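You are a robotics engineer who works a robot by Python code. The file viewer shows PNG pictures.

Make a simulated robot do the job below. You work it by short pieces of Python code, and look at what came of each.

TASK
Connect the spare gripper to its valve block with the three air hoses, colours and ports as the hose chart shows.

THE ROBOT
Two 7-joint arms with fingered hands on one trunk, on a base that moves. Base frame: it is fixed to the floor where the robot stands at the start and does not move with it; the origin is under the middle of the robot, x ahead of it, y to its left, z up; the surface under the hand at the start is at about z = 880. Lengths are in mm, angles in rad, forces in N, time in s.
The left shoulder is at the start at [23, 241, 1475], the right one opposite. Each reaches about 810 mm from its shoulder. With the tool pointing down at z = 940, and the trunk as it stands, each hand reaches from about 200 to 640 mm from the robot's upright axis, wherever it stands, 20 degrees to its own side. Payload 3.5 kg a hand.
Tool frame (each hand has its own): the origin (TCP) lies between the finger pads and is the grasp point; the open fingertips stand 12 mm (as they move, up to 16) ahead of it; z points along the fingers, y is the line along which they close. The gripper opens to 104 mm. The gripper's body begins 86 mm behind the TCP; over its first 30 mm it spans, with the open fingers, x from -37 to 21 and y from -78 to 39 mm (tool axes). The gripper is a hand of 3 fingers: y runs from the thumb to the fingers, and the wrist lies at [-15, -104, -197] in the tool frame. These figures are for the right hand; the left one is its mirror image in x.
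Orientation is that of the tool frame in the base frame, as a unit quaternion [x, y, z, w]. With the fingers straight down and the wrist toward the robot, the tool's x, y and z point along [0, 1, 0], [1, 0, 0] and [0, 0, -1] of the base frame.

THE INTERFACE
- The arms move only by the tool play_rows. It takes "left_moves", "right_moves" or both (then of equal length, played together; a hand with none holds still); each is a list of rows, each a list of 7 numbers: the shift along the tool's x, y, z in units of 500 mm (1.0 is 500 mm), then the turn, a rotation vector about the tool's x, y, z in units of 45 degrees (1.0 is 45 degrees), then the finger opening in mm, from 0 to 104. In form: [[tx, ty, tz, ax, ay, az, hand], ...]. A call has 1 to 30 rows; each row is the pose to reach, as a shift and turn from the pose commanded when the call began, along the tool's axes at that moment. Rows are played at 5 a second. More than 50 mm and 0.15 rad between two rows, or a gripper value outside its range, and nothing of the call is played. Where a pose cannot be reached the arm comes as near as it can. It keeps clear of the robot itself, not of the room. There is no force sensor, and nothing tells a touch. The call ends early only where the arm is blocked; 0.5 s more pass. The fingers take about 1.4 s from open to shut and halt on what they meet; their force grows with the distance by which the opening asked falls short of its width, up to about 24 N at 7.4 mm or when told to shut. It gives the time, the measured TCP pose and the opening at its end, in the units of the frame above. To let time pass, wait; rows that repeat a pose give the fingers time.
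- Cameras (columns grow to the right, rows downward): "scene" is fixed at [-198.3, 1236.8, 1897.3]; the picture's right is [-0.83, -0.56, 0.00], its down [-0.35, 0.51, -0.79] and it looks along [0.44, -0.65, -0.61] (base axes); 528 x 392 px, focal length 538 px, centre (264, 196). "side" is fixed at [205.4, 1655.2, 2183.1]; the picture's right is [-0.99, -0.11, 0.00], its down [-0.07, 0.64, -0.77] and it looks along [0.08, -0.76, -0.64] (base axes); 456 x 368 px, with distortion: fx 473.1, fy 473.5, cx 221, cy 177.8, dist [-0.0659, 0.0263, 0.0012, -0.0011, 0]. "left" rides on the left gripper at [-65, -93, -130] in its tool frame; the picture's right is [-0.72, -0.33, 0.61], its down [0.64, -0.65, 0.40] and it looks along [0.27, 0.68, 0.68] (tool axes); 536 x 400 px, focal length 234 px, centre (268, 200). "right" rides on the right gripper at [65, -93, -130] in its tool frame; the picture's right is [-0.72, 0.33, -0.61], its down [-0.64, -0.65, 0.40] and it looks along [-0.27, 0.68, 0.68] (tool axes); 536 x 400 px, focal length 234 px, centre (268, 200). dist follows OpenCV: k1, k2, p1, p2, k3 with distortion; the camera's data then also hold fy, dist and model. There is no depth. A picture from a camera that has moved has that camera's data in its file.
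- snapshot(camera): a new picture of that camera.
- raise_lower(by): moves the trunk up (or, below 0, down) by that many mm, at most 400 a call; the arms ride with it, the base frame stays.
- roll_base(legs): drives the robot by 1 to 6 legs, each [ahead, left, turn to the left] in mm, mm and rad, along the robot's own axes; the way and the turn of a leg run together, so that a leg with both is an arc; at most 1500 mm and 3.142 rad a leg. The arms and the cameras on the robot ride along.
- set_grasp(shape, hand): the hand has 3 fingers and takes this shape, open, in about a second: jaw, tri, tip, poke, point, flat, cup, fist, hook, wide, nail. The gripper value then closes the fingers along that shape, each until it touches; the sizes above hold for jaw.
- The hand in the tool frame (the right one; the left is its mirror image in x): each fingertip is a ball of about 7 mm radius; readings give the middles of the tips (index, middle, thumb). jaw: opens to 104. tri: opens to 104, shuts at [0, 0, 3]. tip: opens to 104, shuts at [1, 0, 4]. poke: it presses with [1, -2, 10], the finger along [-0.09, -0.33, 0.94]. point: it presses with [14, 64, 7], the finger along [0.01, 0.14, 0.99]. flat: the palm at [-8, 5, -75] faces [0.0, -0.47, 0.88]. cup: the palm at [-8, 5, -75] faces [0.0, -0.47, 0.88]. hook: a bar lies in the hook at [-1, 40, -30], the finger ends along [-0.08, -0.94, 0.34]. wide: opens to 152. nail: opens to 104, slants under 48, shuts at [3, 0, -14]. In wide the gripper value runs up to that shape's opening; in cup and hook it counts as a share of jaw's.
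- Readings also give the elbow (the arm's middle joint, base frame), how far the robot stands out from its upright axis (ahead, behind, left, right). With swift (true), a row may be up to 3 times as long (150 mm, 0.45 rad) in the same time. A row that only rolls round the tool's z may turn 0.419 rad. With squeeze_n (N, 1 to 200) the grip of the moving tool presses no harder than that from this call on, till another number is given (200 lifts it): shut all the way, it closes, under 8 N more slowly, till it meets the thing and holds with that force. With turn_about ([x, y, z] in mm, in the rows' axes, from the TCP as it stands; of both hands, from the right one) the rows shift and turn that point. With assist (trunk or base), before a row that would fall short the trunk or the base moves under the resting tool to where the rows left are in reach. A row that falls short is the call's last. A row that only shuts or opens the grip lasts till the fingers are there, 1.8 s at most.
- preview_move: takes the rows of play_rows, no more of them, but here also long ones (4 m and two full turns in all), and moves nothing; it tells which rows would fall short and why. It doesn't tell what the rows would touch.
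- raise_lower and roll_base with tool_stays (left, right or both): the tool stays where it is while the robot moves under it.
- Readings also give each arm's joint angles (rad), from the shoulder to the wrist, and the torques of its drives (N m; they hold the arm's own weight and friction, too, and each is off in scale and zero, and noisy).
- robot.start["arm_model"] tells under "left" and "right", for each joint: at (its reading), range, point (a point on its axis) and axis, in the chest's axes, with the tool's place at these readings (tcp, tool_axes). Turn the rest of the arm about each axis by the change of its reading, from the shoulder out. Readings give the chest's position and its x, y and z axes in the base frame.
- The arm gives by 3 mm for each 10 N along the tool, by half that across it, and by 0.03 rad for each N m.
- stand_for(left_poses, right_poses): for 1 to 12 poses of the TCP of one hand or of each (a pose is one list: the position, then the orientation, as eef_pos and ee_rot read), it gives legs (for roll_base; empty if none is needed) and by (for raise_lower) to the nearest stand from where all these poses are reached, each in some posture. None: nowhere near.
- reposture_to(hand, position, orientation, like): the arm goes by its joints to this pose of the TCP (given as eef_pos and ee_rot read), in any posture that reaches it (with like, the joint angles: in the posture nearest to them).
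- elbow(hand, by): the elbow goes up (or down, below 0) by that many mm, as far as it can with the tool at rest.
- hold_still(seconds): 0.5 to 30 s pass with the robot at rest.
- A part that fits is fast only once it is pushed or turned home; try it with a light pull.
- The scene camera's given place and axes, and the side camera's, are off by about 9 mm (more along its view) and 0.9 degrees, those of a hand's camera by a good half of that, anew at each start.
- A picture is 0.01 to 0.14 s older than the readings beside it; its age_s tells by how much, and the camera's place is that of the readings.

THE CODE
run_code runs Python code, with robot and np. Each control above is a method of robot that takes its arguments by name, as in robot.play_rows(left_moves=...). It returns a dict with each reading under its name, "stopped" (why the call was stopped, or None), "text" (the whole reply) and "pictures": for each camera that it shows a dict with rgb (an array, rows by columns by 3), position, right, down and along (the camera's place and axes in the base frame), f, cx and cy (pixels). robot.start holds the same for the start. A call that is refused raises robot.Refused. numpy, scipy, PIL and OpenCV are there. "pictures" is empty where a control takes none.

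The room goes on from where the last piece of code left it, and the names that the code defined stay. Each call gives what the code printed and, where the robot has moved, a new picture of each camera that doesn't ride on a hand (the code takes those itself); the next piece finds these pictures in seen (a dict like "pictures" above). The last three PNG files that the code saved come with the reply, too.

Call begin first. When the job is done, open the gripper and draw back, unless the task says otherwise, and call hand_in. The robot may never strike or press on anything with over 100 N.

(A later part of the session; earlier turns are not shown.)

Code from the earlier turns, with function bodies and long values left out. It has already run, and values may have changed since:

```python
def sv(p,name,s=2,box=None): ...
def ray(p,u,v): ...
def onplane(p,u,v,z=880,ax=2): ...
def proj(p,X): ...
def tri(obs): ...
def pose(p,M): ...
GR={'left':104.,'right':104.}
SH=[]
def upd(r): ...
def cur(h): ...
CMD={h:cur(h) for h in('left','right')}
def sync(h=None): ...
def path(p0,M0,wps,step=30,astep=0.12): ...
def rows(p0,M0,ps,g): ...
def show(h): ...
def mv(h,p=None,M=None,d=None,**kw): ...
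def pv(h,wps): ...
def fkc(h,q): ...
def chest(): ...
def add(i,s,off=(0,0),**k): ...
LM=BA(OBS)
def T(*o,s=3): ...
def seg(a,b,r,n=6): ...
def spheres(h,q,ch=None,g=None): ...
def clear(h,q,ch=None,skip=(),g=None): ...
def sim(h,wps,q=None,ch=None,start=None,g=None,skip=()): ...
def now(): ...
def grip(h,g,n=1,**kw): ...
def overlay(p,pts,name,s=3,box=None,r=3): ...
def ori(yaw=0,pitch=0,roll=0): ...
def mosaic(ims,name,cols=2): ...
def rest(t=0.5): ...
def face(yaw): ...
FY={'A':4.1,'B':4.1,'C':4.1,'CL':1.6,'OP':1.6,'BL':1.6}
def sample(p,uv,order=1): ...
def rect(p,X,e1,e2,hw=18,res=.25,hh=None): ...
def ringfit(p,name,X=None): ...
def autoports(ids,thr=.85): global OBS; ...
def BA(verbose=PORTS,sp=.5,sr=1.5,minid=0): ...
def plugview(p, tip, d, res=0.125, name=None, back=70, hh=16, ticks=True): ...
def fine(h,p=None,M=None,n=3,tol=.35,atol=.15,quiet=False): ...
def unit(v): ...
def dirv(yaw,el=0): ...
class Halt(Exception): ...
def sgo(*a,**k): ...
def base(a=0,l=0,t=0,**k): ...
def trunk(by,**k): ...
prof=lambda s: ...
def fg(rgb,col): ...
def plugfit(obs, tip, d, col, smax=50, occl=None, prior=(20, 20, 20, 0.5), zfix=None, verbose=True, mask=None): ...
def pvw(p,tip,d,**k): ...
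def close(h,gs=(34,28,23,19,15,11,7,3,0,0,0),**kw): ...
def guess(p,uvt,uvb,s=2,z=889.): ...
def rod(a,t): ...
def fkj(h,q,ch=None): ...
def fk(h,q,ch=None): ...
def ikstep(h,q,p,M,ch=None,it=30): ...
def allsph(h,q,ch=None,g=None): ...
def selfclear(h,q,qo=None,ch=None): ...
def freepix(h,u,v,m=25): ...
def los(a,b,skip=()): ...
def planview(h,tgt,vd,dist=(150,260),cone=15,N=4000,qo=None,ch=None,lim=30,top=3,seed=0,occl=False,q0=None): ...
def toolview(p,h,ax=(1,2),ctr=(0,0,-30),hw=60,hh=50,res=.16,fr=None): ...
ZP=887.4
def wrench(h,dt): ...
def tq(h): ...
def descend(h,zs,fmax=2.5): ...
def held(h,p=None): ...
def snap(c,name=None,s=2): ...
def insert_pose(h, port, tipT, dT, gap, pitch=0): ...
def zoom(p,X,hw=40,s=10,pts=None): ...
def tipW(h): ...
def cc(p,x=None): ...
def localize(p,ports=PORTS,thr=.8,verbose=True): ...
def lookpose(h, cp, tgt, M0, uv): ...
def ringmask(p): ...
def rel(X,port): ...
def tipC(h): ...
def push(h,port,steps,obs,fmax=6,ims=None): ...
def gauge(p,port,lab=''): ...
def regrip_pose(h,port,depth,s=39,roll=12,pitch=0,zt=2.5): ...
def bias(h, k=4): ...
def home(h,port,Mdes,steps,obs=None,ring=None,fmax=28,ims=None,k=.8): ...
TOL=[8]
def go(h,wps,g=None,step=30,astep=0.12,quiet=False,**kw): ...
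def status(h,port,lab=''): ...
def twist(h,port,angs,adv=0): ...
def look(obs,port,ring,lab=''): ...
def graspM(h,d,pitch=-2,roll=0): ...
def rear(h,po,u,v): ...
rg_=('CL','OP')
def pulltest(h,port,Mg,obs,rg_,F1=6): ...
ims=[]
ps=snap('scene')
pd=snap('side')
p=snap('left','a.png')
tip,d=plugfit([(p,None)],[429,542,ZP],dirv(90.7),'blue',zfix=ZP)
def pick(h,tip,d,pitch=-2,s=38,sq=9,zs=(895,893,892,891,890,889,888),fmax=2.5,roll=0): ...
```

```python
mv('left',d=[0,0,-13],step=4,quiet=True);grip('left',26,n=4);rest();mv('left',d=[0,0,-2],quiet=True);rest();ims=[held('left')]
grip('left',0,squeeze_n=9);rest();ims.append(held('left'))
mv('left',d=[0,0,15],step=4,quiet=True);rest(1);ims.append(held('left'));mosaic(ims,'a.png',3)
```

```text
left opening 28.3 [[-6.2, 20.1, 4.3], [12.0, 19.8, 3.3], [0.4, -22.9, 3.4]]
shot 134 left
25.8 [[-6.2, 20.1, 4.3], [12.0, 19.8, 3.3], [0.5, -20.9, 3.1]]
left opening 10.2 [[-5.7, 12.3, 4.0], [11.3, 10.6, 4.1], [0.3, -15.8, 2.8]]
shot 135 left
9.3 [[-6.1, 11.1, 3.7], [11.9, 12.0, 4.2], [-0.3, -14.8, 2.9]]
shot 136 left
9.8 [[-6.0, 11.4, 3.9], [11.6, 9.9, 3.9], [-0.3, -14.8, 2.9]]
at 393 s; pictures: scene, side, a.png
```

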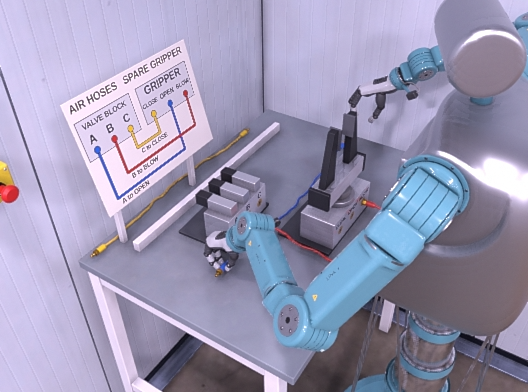

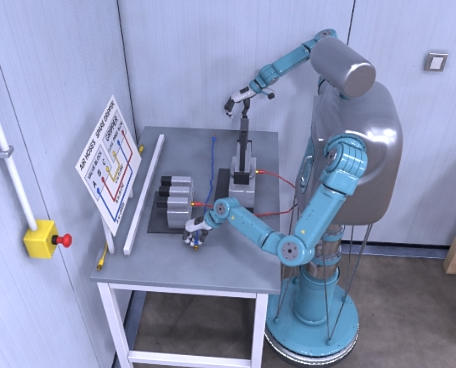

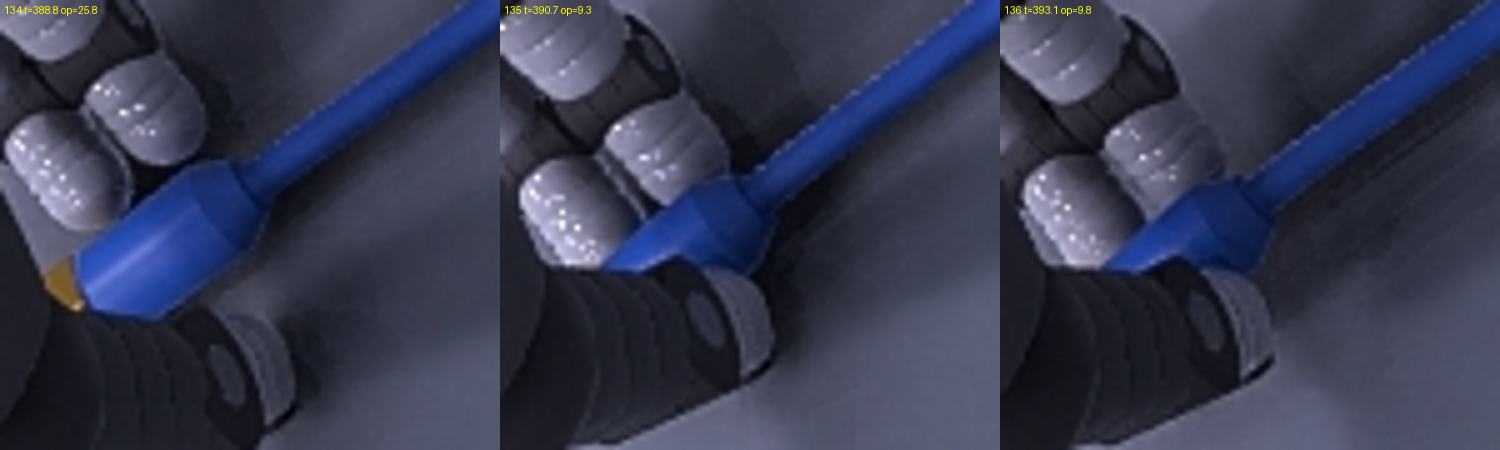

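```python
tipT,dT=np.array([38,-1,3.]),np.array([1.,0,0]);n,t,up=face(FY['A'])
pI,MI=insert_pose('left','A',tipT,dT,20)
w=[([420,490,925],ori(-30,-1,0)),([412,440,935],ori(-65,0,0)),(pI,MI)]
sim('left',w);sgo('left',w,n=6,step=15,astep=.07,lim=15);held('left').save('b.png')
grip('right',0)
w=[([480,-20,1090],ori(35,-20,-10)),([560,80,1050],ori(60,-33,-20)),([572,165,1021],ori(66,-36,-22))]
sim('right',w);sgo('right',w,n=3,lim=25);rest()
p1=snap('right','a.png');localize(p1,'AC',thr=.65)
```

```text
sim left ikerr 0.0 q [0.88, 0.42, -1.05, 1.27, 1.41, -1.1, -0.95] elbow [ 190.1  651.2 1162.9] [(13, 'thumb', 'table'), (14, 'fing', 'table'), (21, 'fing', 'vbody'), (32, 'fing', 'valves'), (34, 'palm', 'valves')]
left t 400.2 pos [410.3 388.2 932.1] err [-1.   0.5 -0.8] rot err deg [-0.2 -0.1 -0.2] open 8.9 elbow [186.9, 653.9, 1162.9] q [0.87, 0.42, -1.04, 1.27, 1.41, -1.09, -0.96]
  clear [(36, 'fing', 'table'), (36, 'fing', 'vbody'), (36, 'palm', 'valves'), (36, 'thumb', 'table')]
shot 137 left
8.9 [[-6.0, 11.4, 3.9], [11.6, 9.9, 3.9], [0.3, -14.6, 2.9]]
right opening 0.0 [[6.5, 3.0, 4.1], [-10.8, 2.0, 3.3], [-0.4, -6.2, 2.2]]
sim right ikerr 0.0 q [0.77, 0.49, -0.73, 1.09, 1.99, -0.55, -1.61] elbow [ 168.4  -54.  1152.3] [(58, 'upper', 'wallR'), (62, 'fore', 'grail'), (64, 'fore', 'wallR'), (68, 'cam', 'grail'), (69, 'fing', 'vbody')]
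right t 408.7 pos [ 569.   164.1 1022.1] err [-3.  -0.9  1.1] rot err deg [ 0.1 -0.1 -0. ] open 0.0 elbow [165.3, -50.9, 1151.6] q [0.76, 0.48, -0.7, 1.09, 1.97, -0.56, -1.61]
  clear [(61, 'fore', 'grail'), (69, 'fing', 'vbody'), (73, 'cam', 'grail'), (75, 'fing', 'valves')]
shot 138 right
138 [('A', np.float64(0.93)), ('C', np.float64(0.91))] fix [-0.1 -0.7  0.7 -0.7 -0.5 -2. ] res [-0.6  0.8  0.4 -0.7]
at 409 s; pictures: scene, side, b.png, a.png
```

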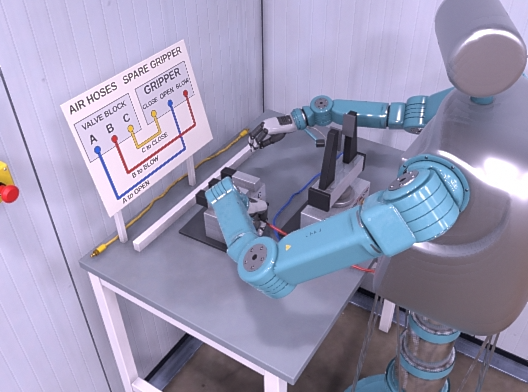

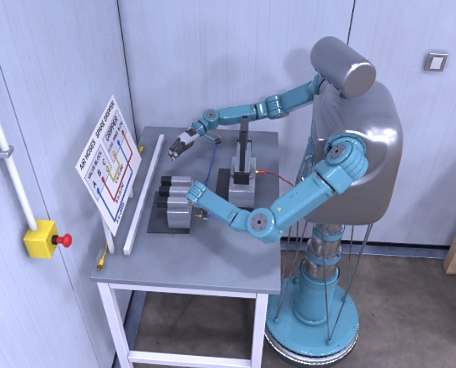

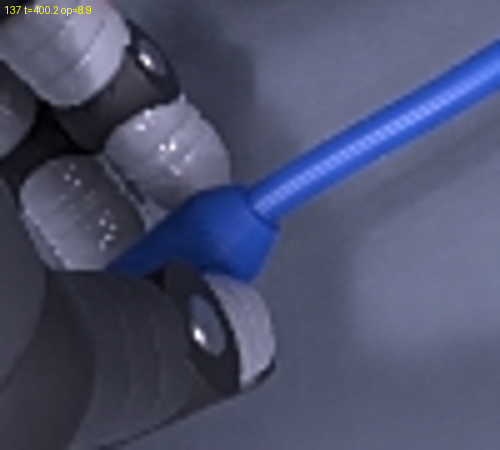

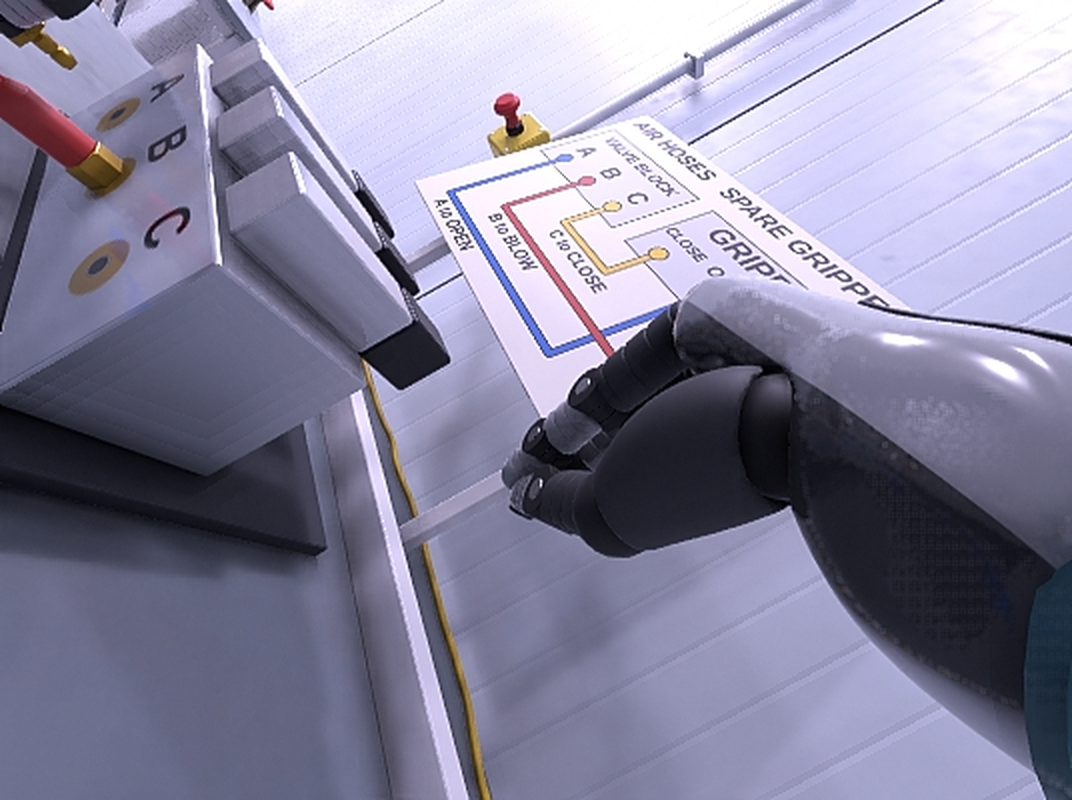

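```python
tg=LM['A']-[15,0,0]
V2=lookpose('right',[432,165,1175],tg,ori(48,-8,5),(80,130));print(V2[0])
w=[([560,160,1040],ori(58,-20,-8)),V2]
sim('right',w);sgo('right',w,n=3,lim=22);rest()
p2=snap('right');localize(p2,'AC',thr=.65)
t0,d0=tipC('left')
tw,dw=plugfit([(p1,None),(p2,None)],t0,d0,'blue',smax=19,occl=10,prior=(20,20,20,.1),mask={p['id']:ringmask(p) for p in(p1,p2)})
pc,Mc=CMD['left'];print('rel',rel(tw,'A'),'tool',Mc.T@(tw-pc),(Mc.T@dw*53))
po=snap('left');rear('left',po,262,205)
mosaic([pvw(p,tw,dw) for p in(p1,p2,po)],'a.png');held('left',po).save('b.png')
```

```text
[ 547.6  202.7 1052.6]
sim right ikerr 0.0 q [1.26, 0.46, -1.27, 1.11, 1.48, -0.83, -0.32] elbow [ 236.5  -39.4 1254.2] [(54, 'fing', 'valves'), (57, 'fore', 'gfing'), (64, 'thumb', 'valves'), (67, 'fing', 'vbody'), (72, 'thumb', 'vbody')]
right t 412.2 pos [ 545.3  201.9 1055.4] err [-2.3 -0.8  2.8] rot err deg [-0.3 -0.   0.1] open 0.0 elbow [234.4, -40.4, 1252.4] q [1.25, 0.47, -1.26, 1.13, 1.46, -0.84, -0.3]
  clear [(55, 'fing', 'valves'), (58, 'fore', 'gfing'), (65, 'thumb', 'valves'), (68, 'fing', 'vbody')]
shot 139 right
139 [('A', np.float64(0.96)), ('C', np.float64(0.95))] fix [-0.   0.7 -0.1 -1.2 -0.6 -1.8] res [-0.1  0.   0.1  0.1]
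tip [448.98, 396.1, 930.68] dir [0.986, 0.135, 0.094] yaw 7.8 el 5.4 rms 0.061
rel [-19.8   4.6   0.8] tool [38.2 -5.6  2.2] [52.7 -3.3 -5. ]
shot 140 left
rear [-12.4  -1.5   5.2]
rear [-11.6   0.    7.5]
rear [-10.7   1.5   9.8]
7.8 [[-6.0, 9.1, 3.7], [11.6, 9.9, 3.9], [0.9, -15.1, 4.1]]
at 413 s; pictures: scene, side, a.png, b.png
```

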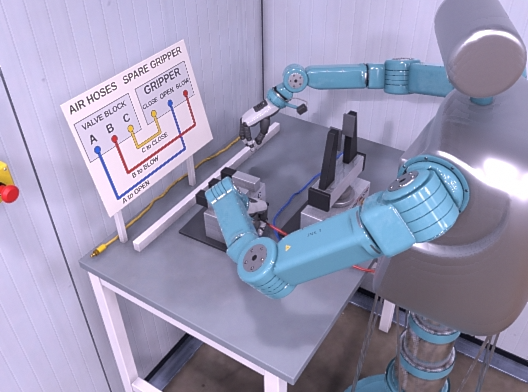

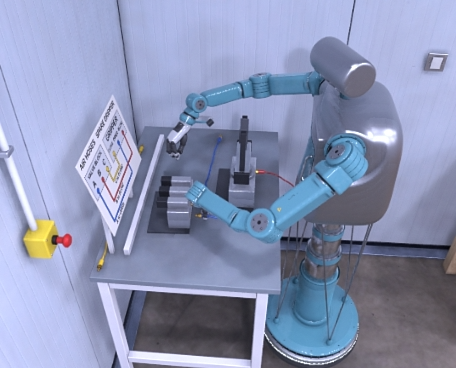

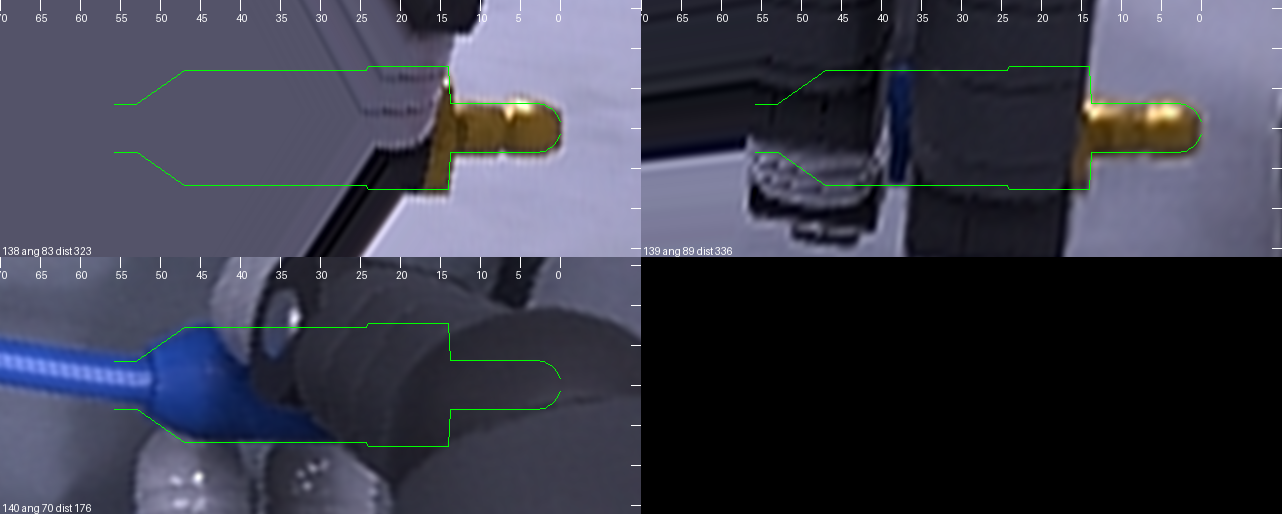

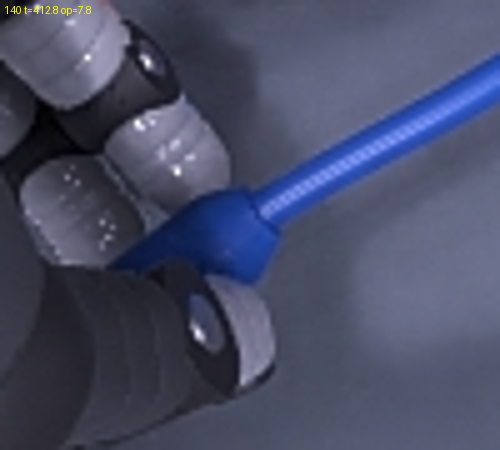

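```python
tipT=Mc.T@(tw-pc);dT=unit([52.7,-3.5,-2.8])
pI,MI=insert_pose('left','A',tipT,dT,4)
mv('left',pI,MI,step=6);rest()
p=snap('right');localize(p,'C',thr=.65)
t1,d1=plugfit([(p,None)],*tipC('left'),'blue',smax=10,prior=(3,3,3,.02),mask={p['id']:ringmask(p)});print(rel(t1,'A'))
mosaic([zoom(p,LM['A']-[10,0,0],pts={'A':LM['A'],'t':tipC('left')[0]}),pvw(p,LM['A']-4*n,n),held('left')],'b.png')
```

```text
left t 413.7 pos [426.2 387.2 934.6] err [-0.9  0.4  0.4] rot err deg [-0.2  0.1 -0.2] open 7.8 elbow [207.5, 625.4, 1173.4] q [0.95, 0.32, -1.03, 1.04, 1.5, -1.19, -1.12]
shot 141 right
141 [('C', np.float64(0.95))] fix [-0.   0.8 -0.1 -1.6 -0.3 -1. ] res [-0.   0.1]
tip [464.76, 392.19, 929.7] dir [0.997, 0.074, 0.0] yaw 4.2 el 0.0 rms 0.084
[-4.3 -0.4 -0.2]
shot 142 left
7.8 [[-6.0, 9.1, 3.7], [11.6, 9.9, 3.9], [0.9, -15.1, 4.1]]
at 414 s; pictures: scene, side, b.png
```

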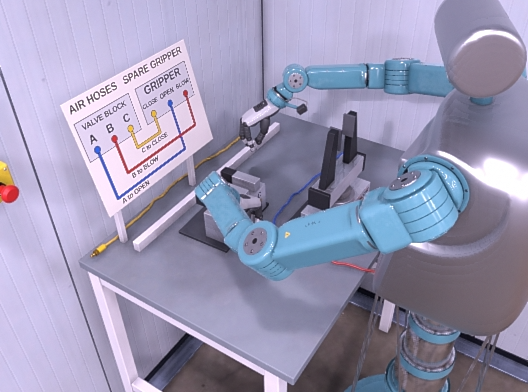

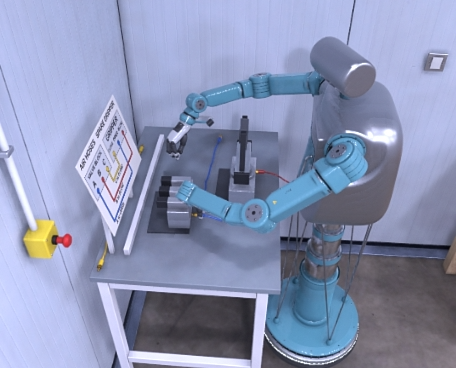

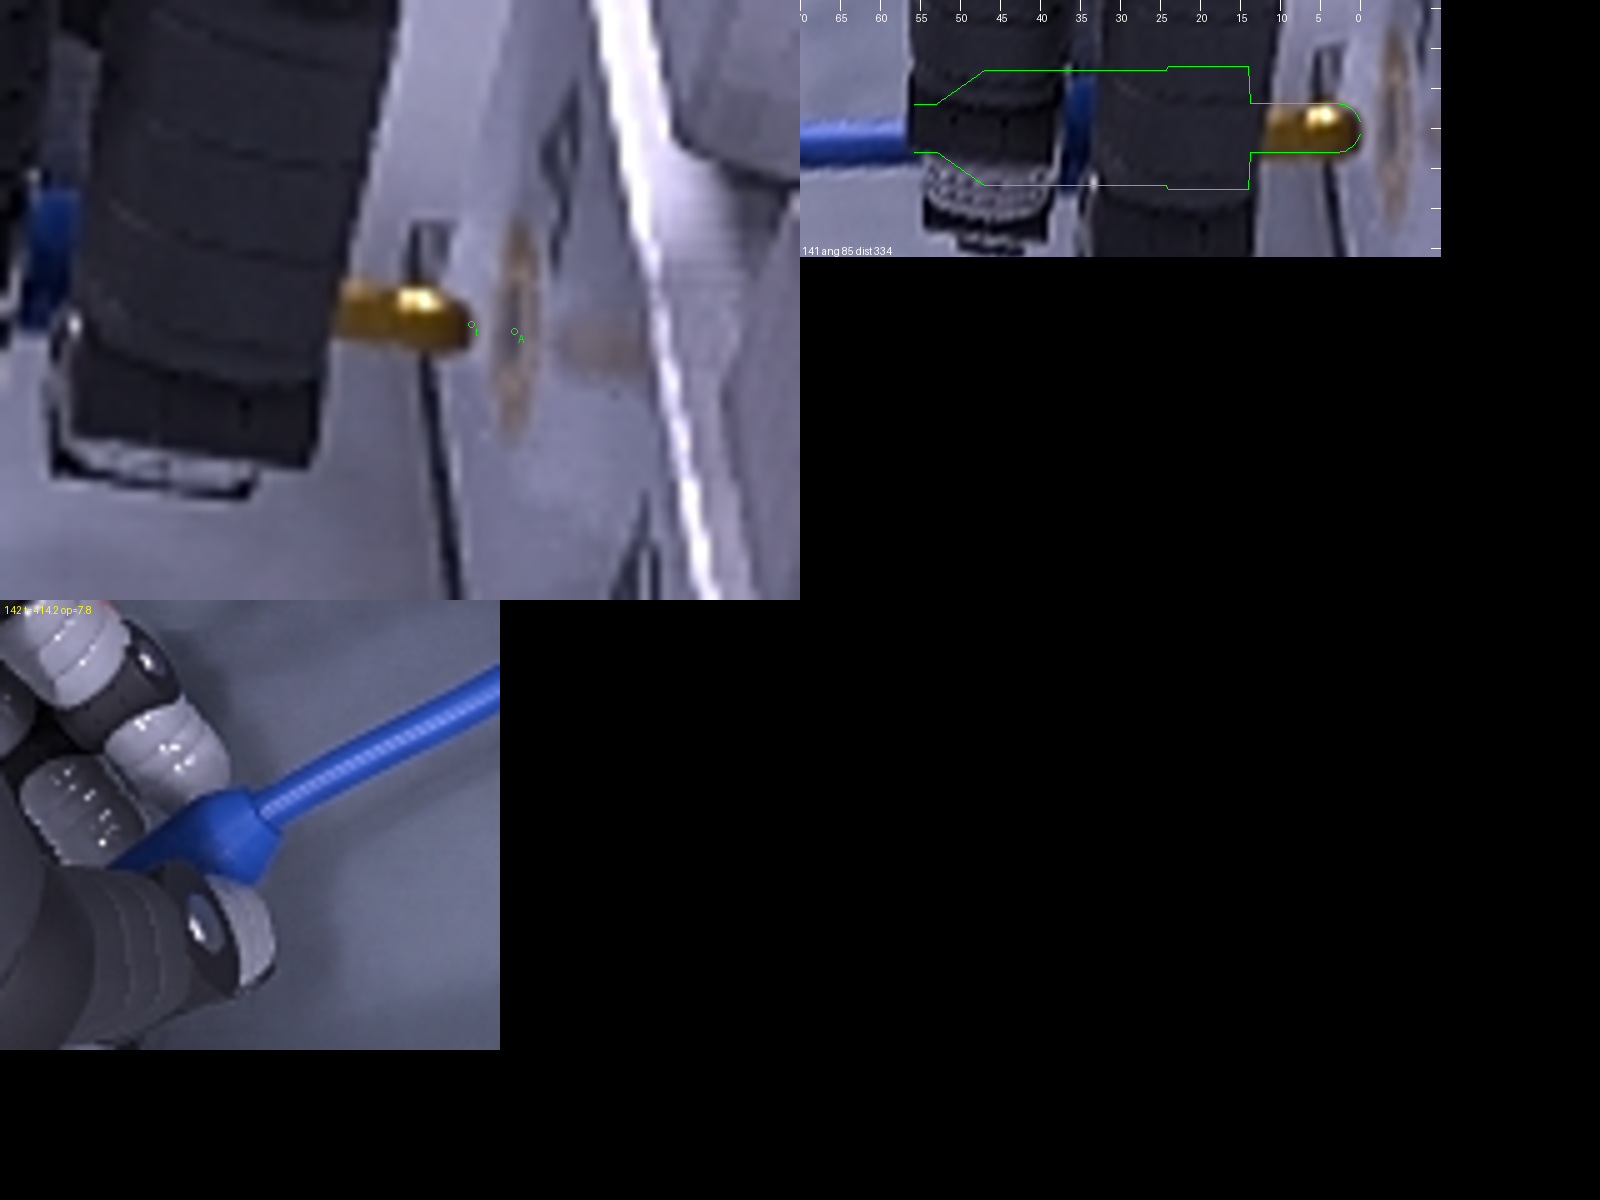

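```python
mv('left',d=.2*up+.2*t+1.5*n,quiet=True);T0=tq('left');TOL[0]=30
push('left','A',[2,2,2,2,1.5,1.5,1.5,1.5,1.5],None,fmax=7.5)
ims=[];look('right','A','C');ims.append(held('left'));mosaic(ims,'a.png')
```

```text
cmd tip [-0.5  0.2  0.2] meas [-1.4  0.6 -0.8] F [-0.5  0.  -0.3] op 8.3
cmd tip [1.5 0.2 0.2] meas [1.  0.2 0.8] F [-0.5  0.1 -0.3] op 8.3
cmd tip [3.5 0.2 0.2] meas [3.  0.5 0.2] F [-0.7 -1.  -1.1] op 8.4
cmd tip [5.5 0.2 0.2] meas [ 3.6  0.8 -1.1] F [-3.  -0.  -0.8] op 8.4
cmd tip [7.  0.2 0.2] meas [3.2 0.5 1.4] F [-4.  -0.1 -1. ] op 8.6
cmd tip [8.5 0.2 0.2] meas [5.8 2.  1.6] F [-5.3 -0.8 -1.4] op 8.6
cmd tip [10.   0.2  0.2] meas [ 8.7  0.4 -1.1] F [-4.3 -0.1 -1.2] op 10.3
cmd tip [11.5  0.2  0.2] meas [ 8.9  0.5 -0.9] F [-5.5 -0.2 -1.1] op 9.9
cmd tip [13.   0.2  0.2] meas [ 9.6  0.7 -0.8] F [-7.3 -0.3 -1.7] op 9.3
shot 143 right
shot 144 left
9.3 [[-5.9, 11.0, 2.4], [9.5, 9.9, 2.8], [-0.9, -14.6, 3.5]]
at 420 s; pictures: scene, side, a.png
```

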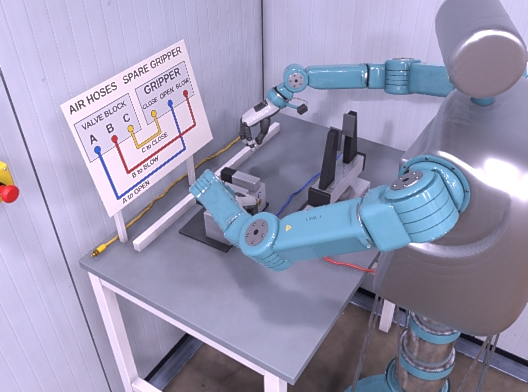

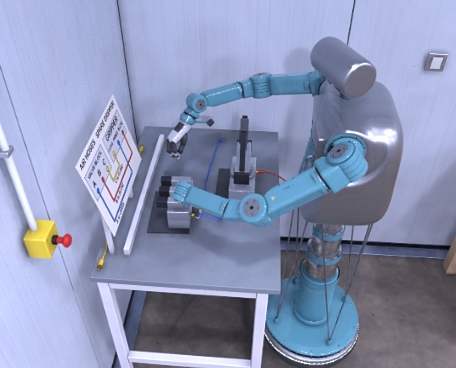

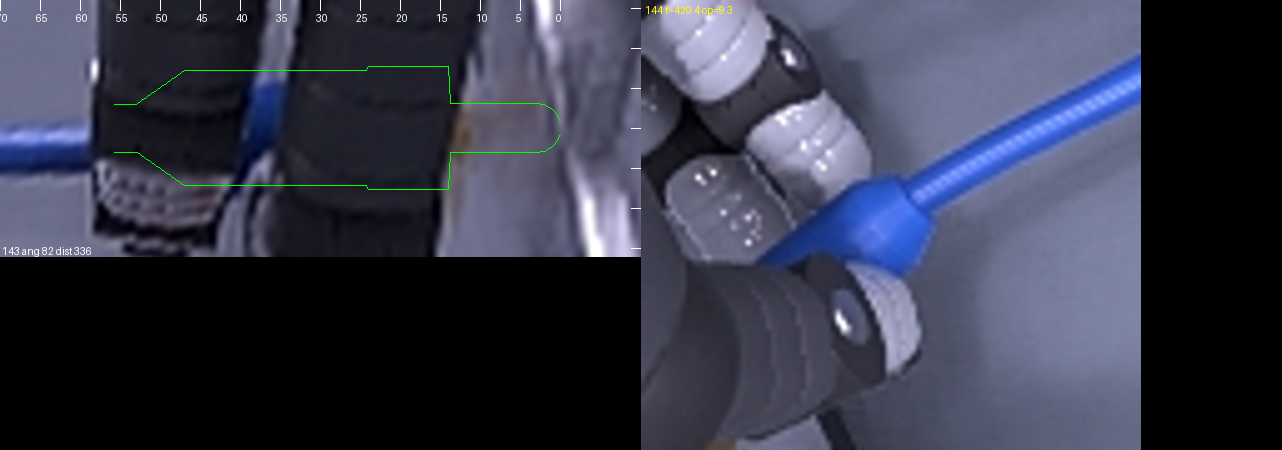

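```python
mv('left',d=1.*up,quiet=True);twist('left','A',[5,-5,0],adv=1.5);status('left','A')
ims=[];look('right','A','C');ims.append(held('left'))
push('left','A',[-2,-1.5],None)
for g in (12,16,20,24,28): upd(robot.play_rows(left_moves=[[0,0,0,0,0,0,g]]))
GR['left']=28.;rest();TOL[0]=8
pg,Mg=regrip_pose('left','A',9,s=40)
mv('left',pg-12*n,Mg,step=5,astep=.05);bias('left')
look('right','A','C');ims.append(held('left'));mosaic(ims,'a.png')
```

```text
cmd [-23.8  -2.9   5.5] meas [-27.7  -1.9   6.4] F [-6.7 -2.  -1.4] op 10.3 thumb [-0.6, -13.9, 2.7]
shot 145 right
shot 146 left
10.3 [[-5.9, 11.0, 2.4], [10.4, 9.7, 5.5], [-0.6, -13.9, 2.7]]
cmd tip [12.5  0.2  1.2] meas [10.3  1.2  1.8] F [-3.7 -1.3 -0.6] op 10.3
cmd tip [11.   0.2  1.2] meas [10.7 -0.7  0.8] F [-2.  -0.3 -0.6] op 10.3
left t 429.4 pos [423.6 389.1 933. ] err [-2.1 -0.3  0.6] rot err deg [ 0.  -0.1  0.1] open 26.8 elbow [177.3, 668.4, 1157.7] q [0.83, 0.48, -1.07, 1.41, 1.25, -0.93, -0.92]
bias [-0.9  1.2  0.3] [0.2 0.6 0.6]
shot 147 right
shot 148 left
26.8 [[-5.6, 20.7, 3.9], [10.4, 21.3, 4.0], [0.0, -21.9, 3.1]]
at 432 s; pictures: scene, side, a.png
```

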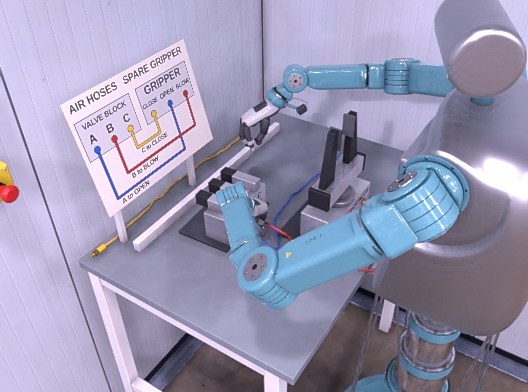

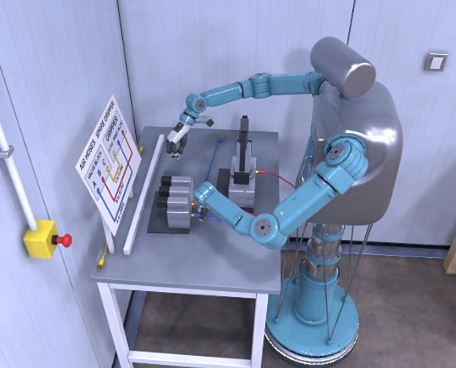

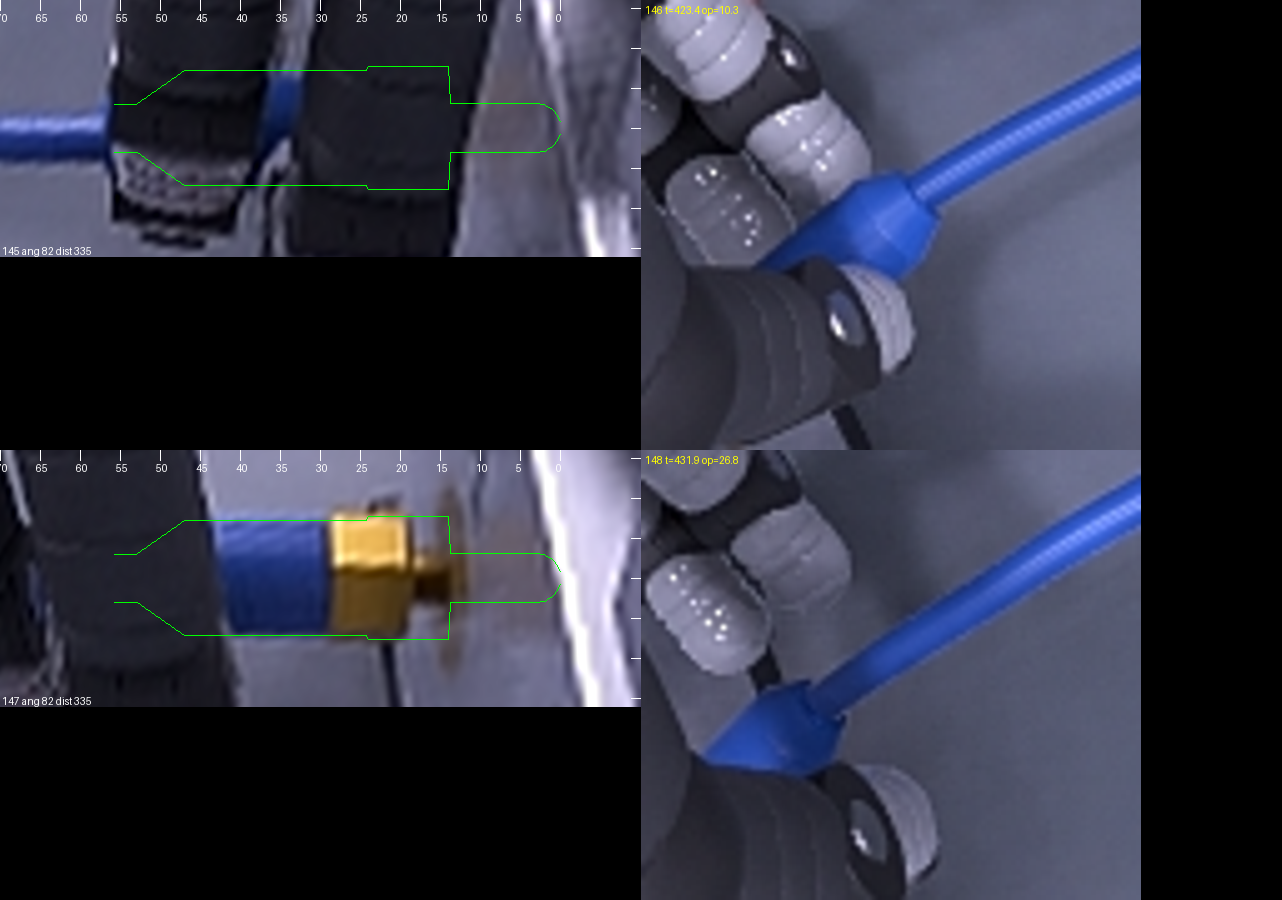

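```python
def seat(h,port,depth,obs,rg_,s=39.5,pitch=0,roll=12):
    global T0,Mg,pg
    pg,Mg=regrip_pose(h,port,depth,s=s,pitch=pitch,roll=roll)
    mv(h,pg,Mg,step=5);rest();T0=tq(h);TOL[0]=30
    grip(h,0,squeeze_n=22);rest();status(h,port)
    home(h,port,Mg,[3,3,2],fmax=13);look(obs,port,rg_)
    for k in range(3):
        twist(h,port,[7,-7,0],adv=2);F=status(h,port);look(obs,port,rg_,'%.1f'%F)
        if F<-24:break
ims=[];seat('left','A',9,'right','C');mosaic(ims,'a.png');held('left').save('b.png')
```

```text
left t 432.9 pos [438.4 390.3 931.5] err [ 0.2  0.  -0.9] rot err deg [-0.1  0.2 -0.2] open 26.8 elbow [182.9, 660.0, 1159.0] q [0.86, 0.45, -1.06, 1.33, 1.28, -0.94, -0.98]
left opening 8.3 [[-10.2, 8.5, 3.7], [11.0, 10.9, 2.7], [0.3, -14.4, 3.1]]
 cmd [-31.   -0.4   2.4] meas [-32.2   0.    2.1] F [-2.7  2.5  0.7] op 8.4 thumb [0.5, -13.0, 3.5]
cmd [-28.   -0.4   2.4] meas [-30.6  -0.8   1.2] rot [ 0.3 -0.1 -0.1] F [-5.8 -0.1 -0.9] op 8.8
cmd [-25.   -0.4   2.4] meas [-29.7  -2.2   2.2] rot [-0.3  0.  -0.1] F [-7.1 -2.9 -2.4] op 8.8
cmd [-23.   -0.4   2.4] meas [-28.1  -1.8   2.1] rot [-0.2 -0.1  0. ] F [-9.1  3.3  1.4] op 8.2
shot 149 right
 cmd [-21.   -0.4   2.4] meas [-24.9  -0.8   2. ] F [-10.7   3.8   1.2] op 8.6 thumb [-1.3, -14.4, 4.0]
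shot 150 right
 cmd [-19.   -0.4   2.4] meas [-25.8  -0.8   0.1] F [-11.7   1.6  -2.1] op 8.2 thumb [-0.2, -13.4, 2.9]
shot 151 right
 cmd [-17.   -0.4   2.4] meas [-25.4  -1.   -0.3] F [-13.6   0.6  -4.4] op 7.5 thumb [1.0, -13.1, 3.2]
shot 152 right
shot 153 left
7.5 [[-4.2, 9.4, 4.1], [9.7, 11.1, 2.0], [1.0, -13.1, 3.2]]
at 447 s; pictures: scene, side, a.png, b.png
```

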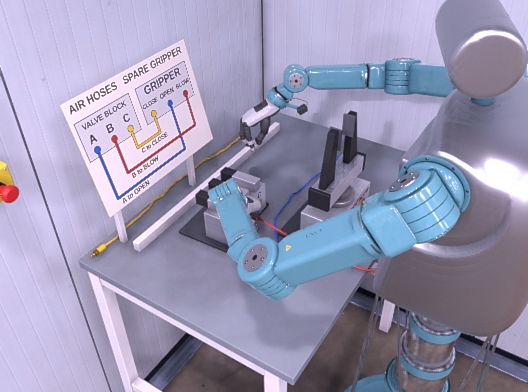

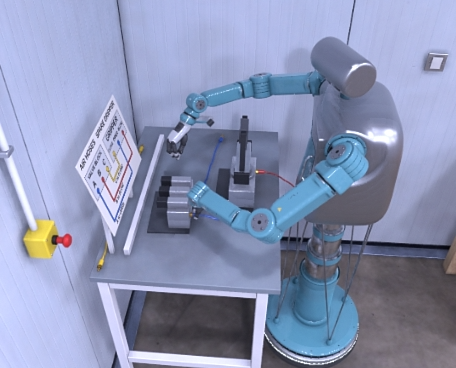

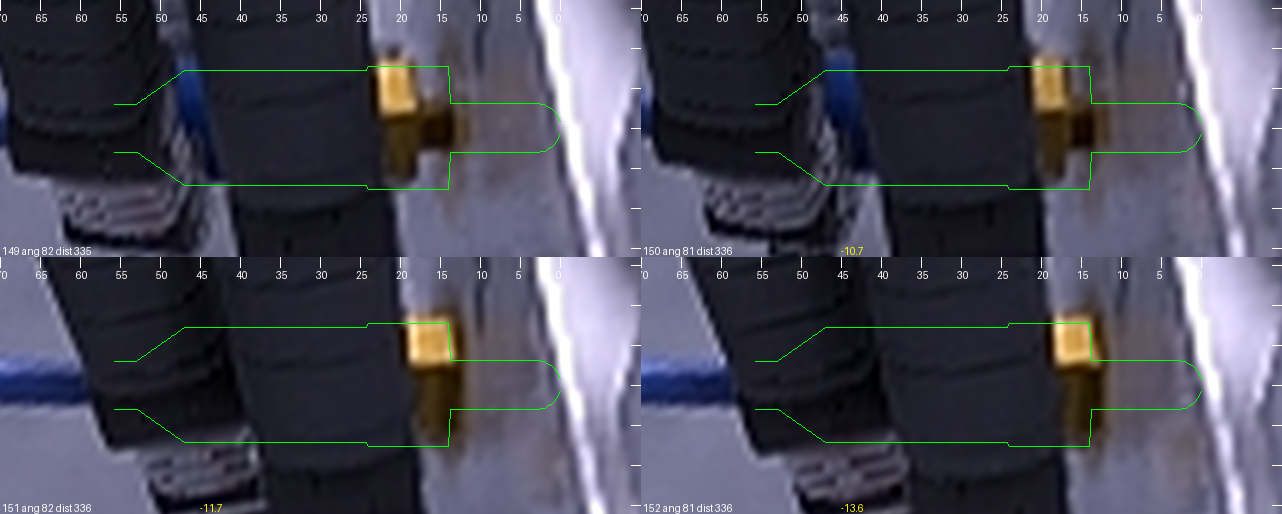

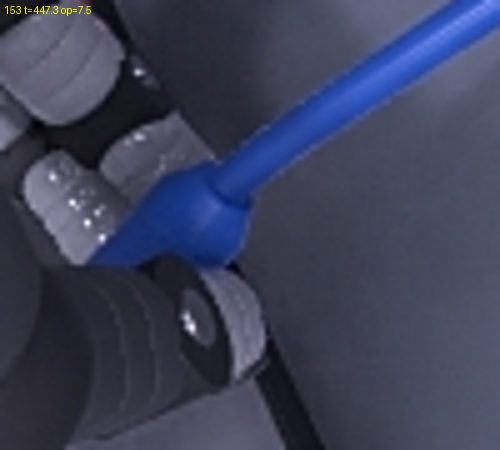

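```python
ims=[];pulltest('left','A',Mg,'right','C',F1=5)
grip('left',30,n=4);TOL[0]=8;mv('left',d=[-5,0,35],step=8);sgo('left',[([390,460,1040],ori(-70,0,10))],n=8,lim=8)
look('right','A','C','released');mosaic(ims,'b.png')
sgo('left',[([340,600,1080],ori(-30,0,0))],n=8)
sgo('right',[([540,100,1070],ori(30,-8,0)),([470,-60,1060],ori(0,-10,0))],n=4)
grip('right',34,n=3);p=snap('right','a.png')
```

```text
cmd [-20.   -0.4   2.4] meas [-25.8  -1.   -0.4] rot [ 0.  -0.1  0.2] F [-8.8  0.5 -3.4] op 7.4
cmd [-23.   -0.4   2.4] meas [-26.5  -1.   -0.6] rot [-0.1 -0.3  0.1] F [-6.2  1.6 -2.1] op 7.4
cmd [-26.   -0.4   2.4] meas [-25.6  -0.6   0.3] rot [ 0.  -0.3  0.2] F [-2.   0.4 -3.7] op 7.8
cmd [-28.   -0.4   2.4] meas [-25.6   0.5   1. ] rot [ 0.   0.2 -0. ] F [-1.1  3.8 -2. ] op 7.2
cmd [-30.   -0.4   2.4] meas [-26.3  -0.5   1.6] rot [ 0.1  0.2 -0. ] F [ 2.4  2.4 -2.2] op 7.2
cmd [-32.   -0.4   2.4] meas [-27.2  -1.    0.8] rot [-0.5 -0.4  0.2] F [ 4.2  2.5 -3.4] op 7.8
cmd [-34.   -0.4   2.4] meas [-27.6  -0.9   0.7] rot [-0.1 -0.4  0.1] F [ 5.6  4.  -2.2] op 7.4
shot 154 right
 cmd [-34.   -0.4   2.4] meas [-29.2  -1.4   1.6] F [ 4.9  2.5 -1.7] op 7.7 thumb [3.3, -12.9, 1.8]
shot 155 right
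left opening 31.3 [[-5.4, 22.2, 3.8], [11.4, 22.1, 3.6], [0.5, -23.0, 3.8]]
left t 457.5 pos [430.3 390.  967.7] err [ 0.1 -0.1  0.3] rot err deg [0.1 0.  0.1] open 31.2 elbow [187.4, 676.0, 1174.0] q [0.91, 0.51, -1.08, 1.47, 1.27, -0.99, -0.86]
left t 459.0 pos [ 389.8  458.9 1040.7] err [-0.2 -1.1  0.7] rot err deg [ 0.1 -0.2 -0.3] open 31.2 elbow [144.3, 750.8, 1203.6] q [0.87, 0.81, -0.97, 1.91, 1.17, -1.07, -0.39]
  clear [(75, 'fing', 'valves'), (79, 'fing', 'vbody'), (108, 'thumb', 'vbody'), (113, 'thumb', 'valves')]
shot 156 right
left t 461.6 pos [ 340.3  599.  1080.3] err [ 0.3 -1.   0.3] rot err deg [-0.1 -0.1  0. ] open 31.2 elbow [37.9, 838.5, 1279.0] q [0.64, 1.32, -0.74, 2.19, 1.15, -0.96, 0.3]
  clear [(185, 'fing', 'table'), (185, 'thumb', 'table'), (205, 'fing', 'vbody'), (213, 'fing', 'valves')]
right t 465.4 pos [ 465.7  -61.4 1062. ] err [-4.3 -1.4  2. ] rot err deg [ 0.4 -0.3  0. ] open 0.0 elbow [83.1, -205.1, 1281.1] q [1.03, 1.21, -1.21, 1.81, 0.74, -0.79, 0.86]
  clear [(86, 'upper', 'wallR'), (92, 'cam', 'gfing'), (92, 'fore', 'wallR'), (110, 'cam', 'grail')]
right opening 33.6 [[6.3, 23.9, 3.5], [-11.6, 23.9, 3.3], [0.1, -24.7, 3.5]]
shot 157 right
at 467 s; pictures: scene, side, b.png, a.png
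```

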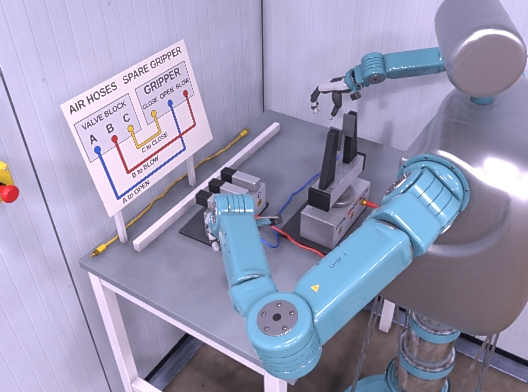

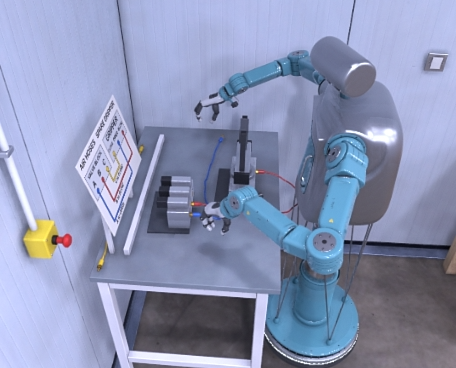

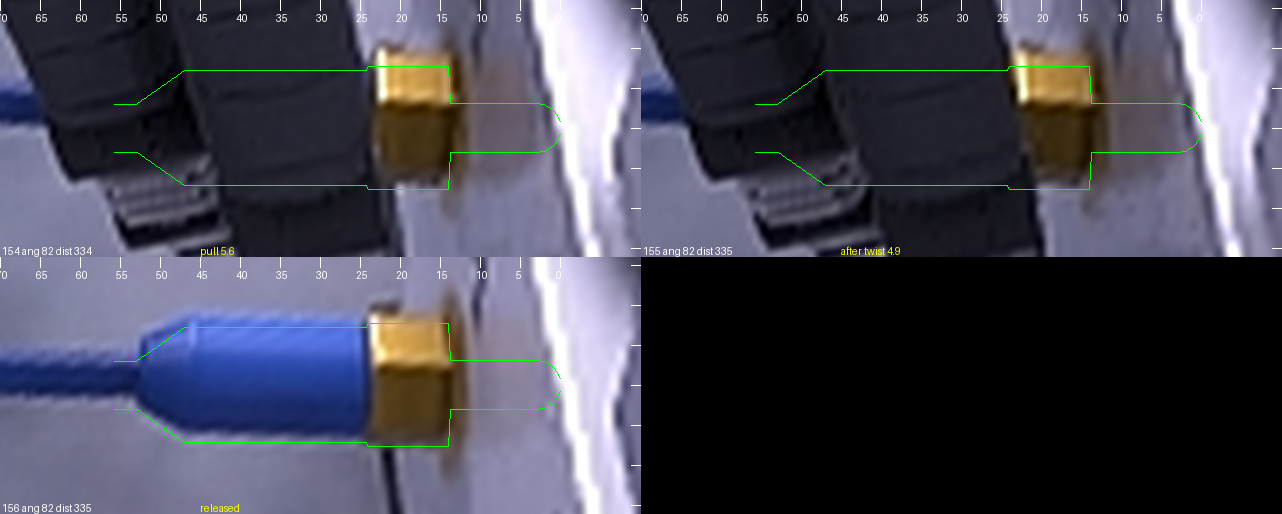

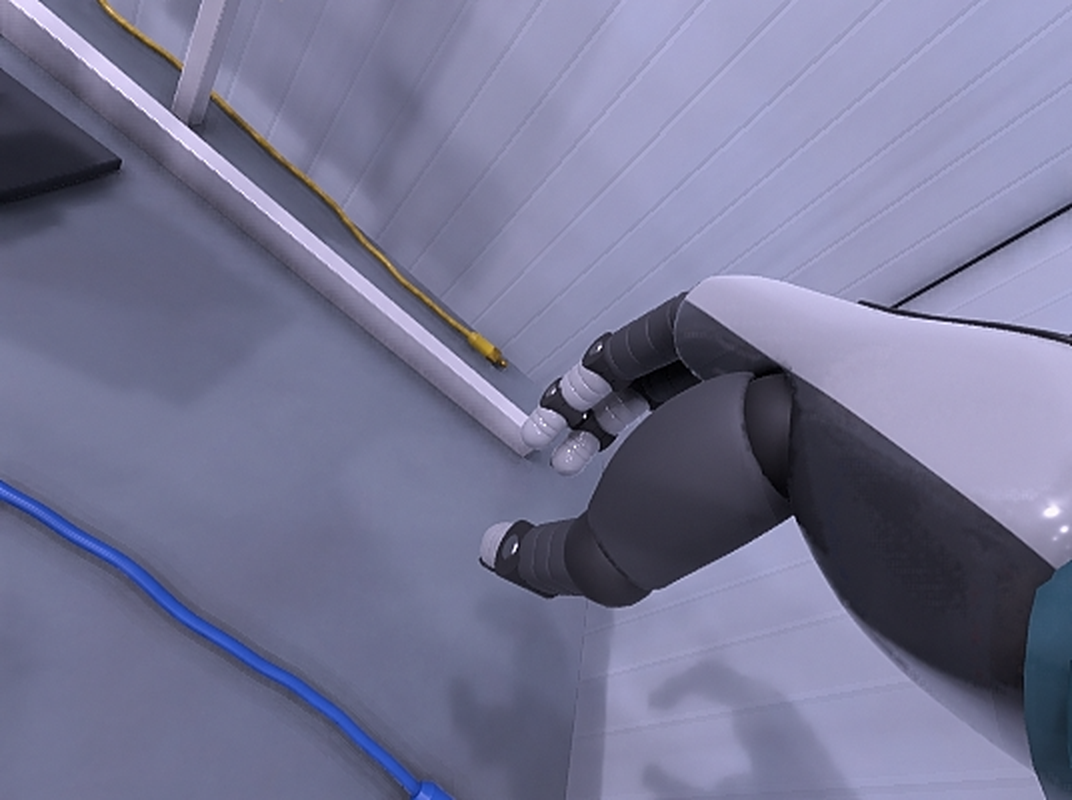

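```python
b=onplane(cc(SH[157]),422/2,790/2,ZP);a=onplane(cc(SH[157]),380/2,755/2,883);print(b,a)
d0=unit((b-a)*[1,1,0]);t0=b+53*d0;print(t0,d0)
Mv=graspM('right',d0,0)
w=[(np.r_[t0[:2],945]+15*Mv[:,1],Mv)];sim('right',w);sgo('right',w,n=4);rest();p=snap('right','a.png')
tip,d=plugfit([(p,None)],t0,d0,'blue',zfix=ZP);pvw(p,tip,d).save('b.png')
```

```text
[ 416.5 -150.8  887.4] [ 422.2 -122.4  883. ]
[ 406.  -202.8  887.4] [-0.2 -1.   0. ]
sim right ikerr 0.0 q [0.89, 1.24, -1.32, 1.38, 1.01, -0.53, 0.64] elbow [  66.5 -207.1 1270.4] [(50, 'fing', 'table'), (50, 'thumb', 'table'), (81, 'upper', 'wallR'), (87, 'fore', 'wallR'), (92, 'wrist', 'wallR')]
right t 469.7 pos [ 418.4 -206.8  945.6] err [-2.3 -1.   0.6] rot err deg [ 0.1 -0.2 -0. ] open 33.6 elbow [62.4, -205.7, 1269.1] q [0.86, 1.25, -1.28, 1.39, 1.0, -0.53, 0.64]
  clear [(51, 'thumb', 'table'), (52, 'fing', 'table'), (82, 'upper', 'wallR'), (88, 'fore', 'wallR')]
shot 158 right
tip [408.08, -199.99, 887.4] dir [-0.144, -0.99, -0.0] yaw -98.3 el -0.0 rms 0.123
at 470 s; pictures: scene, side, a.png, b.png
```

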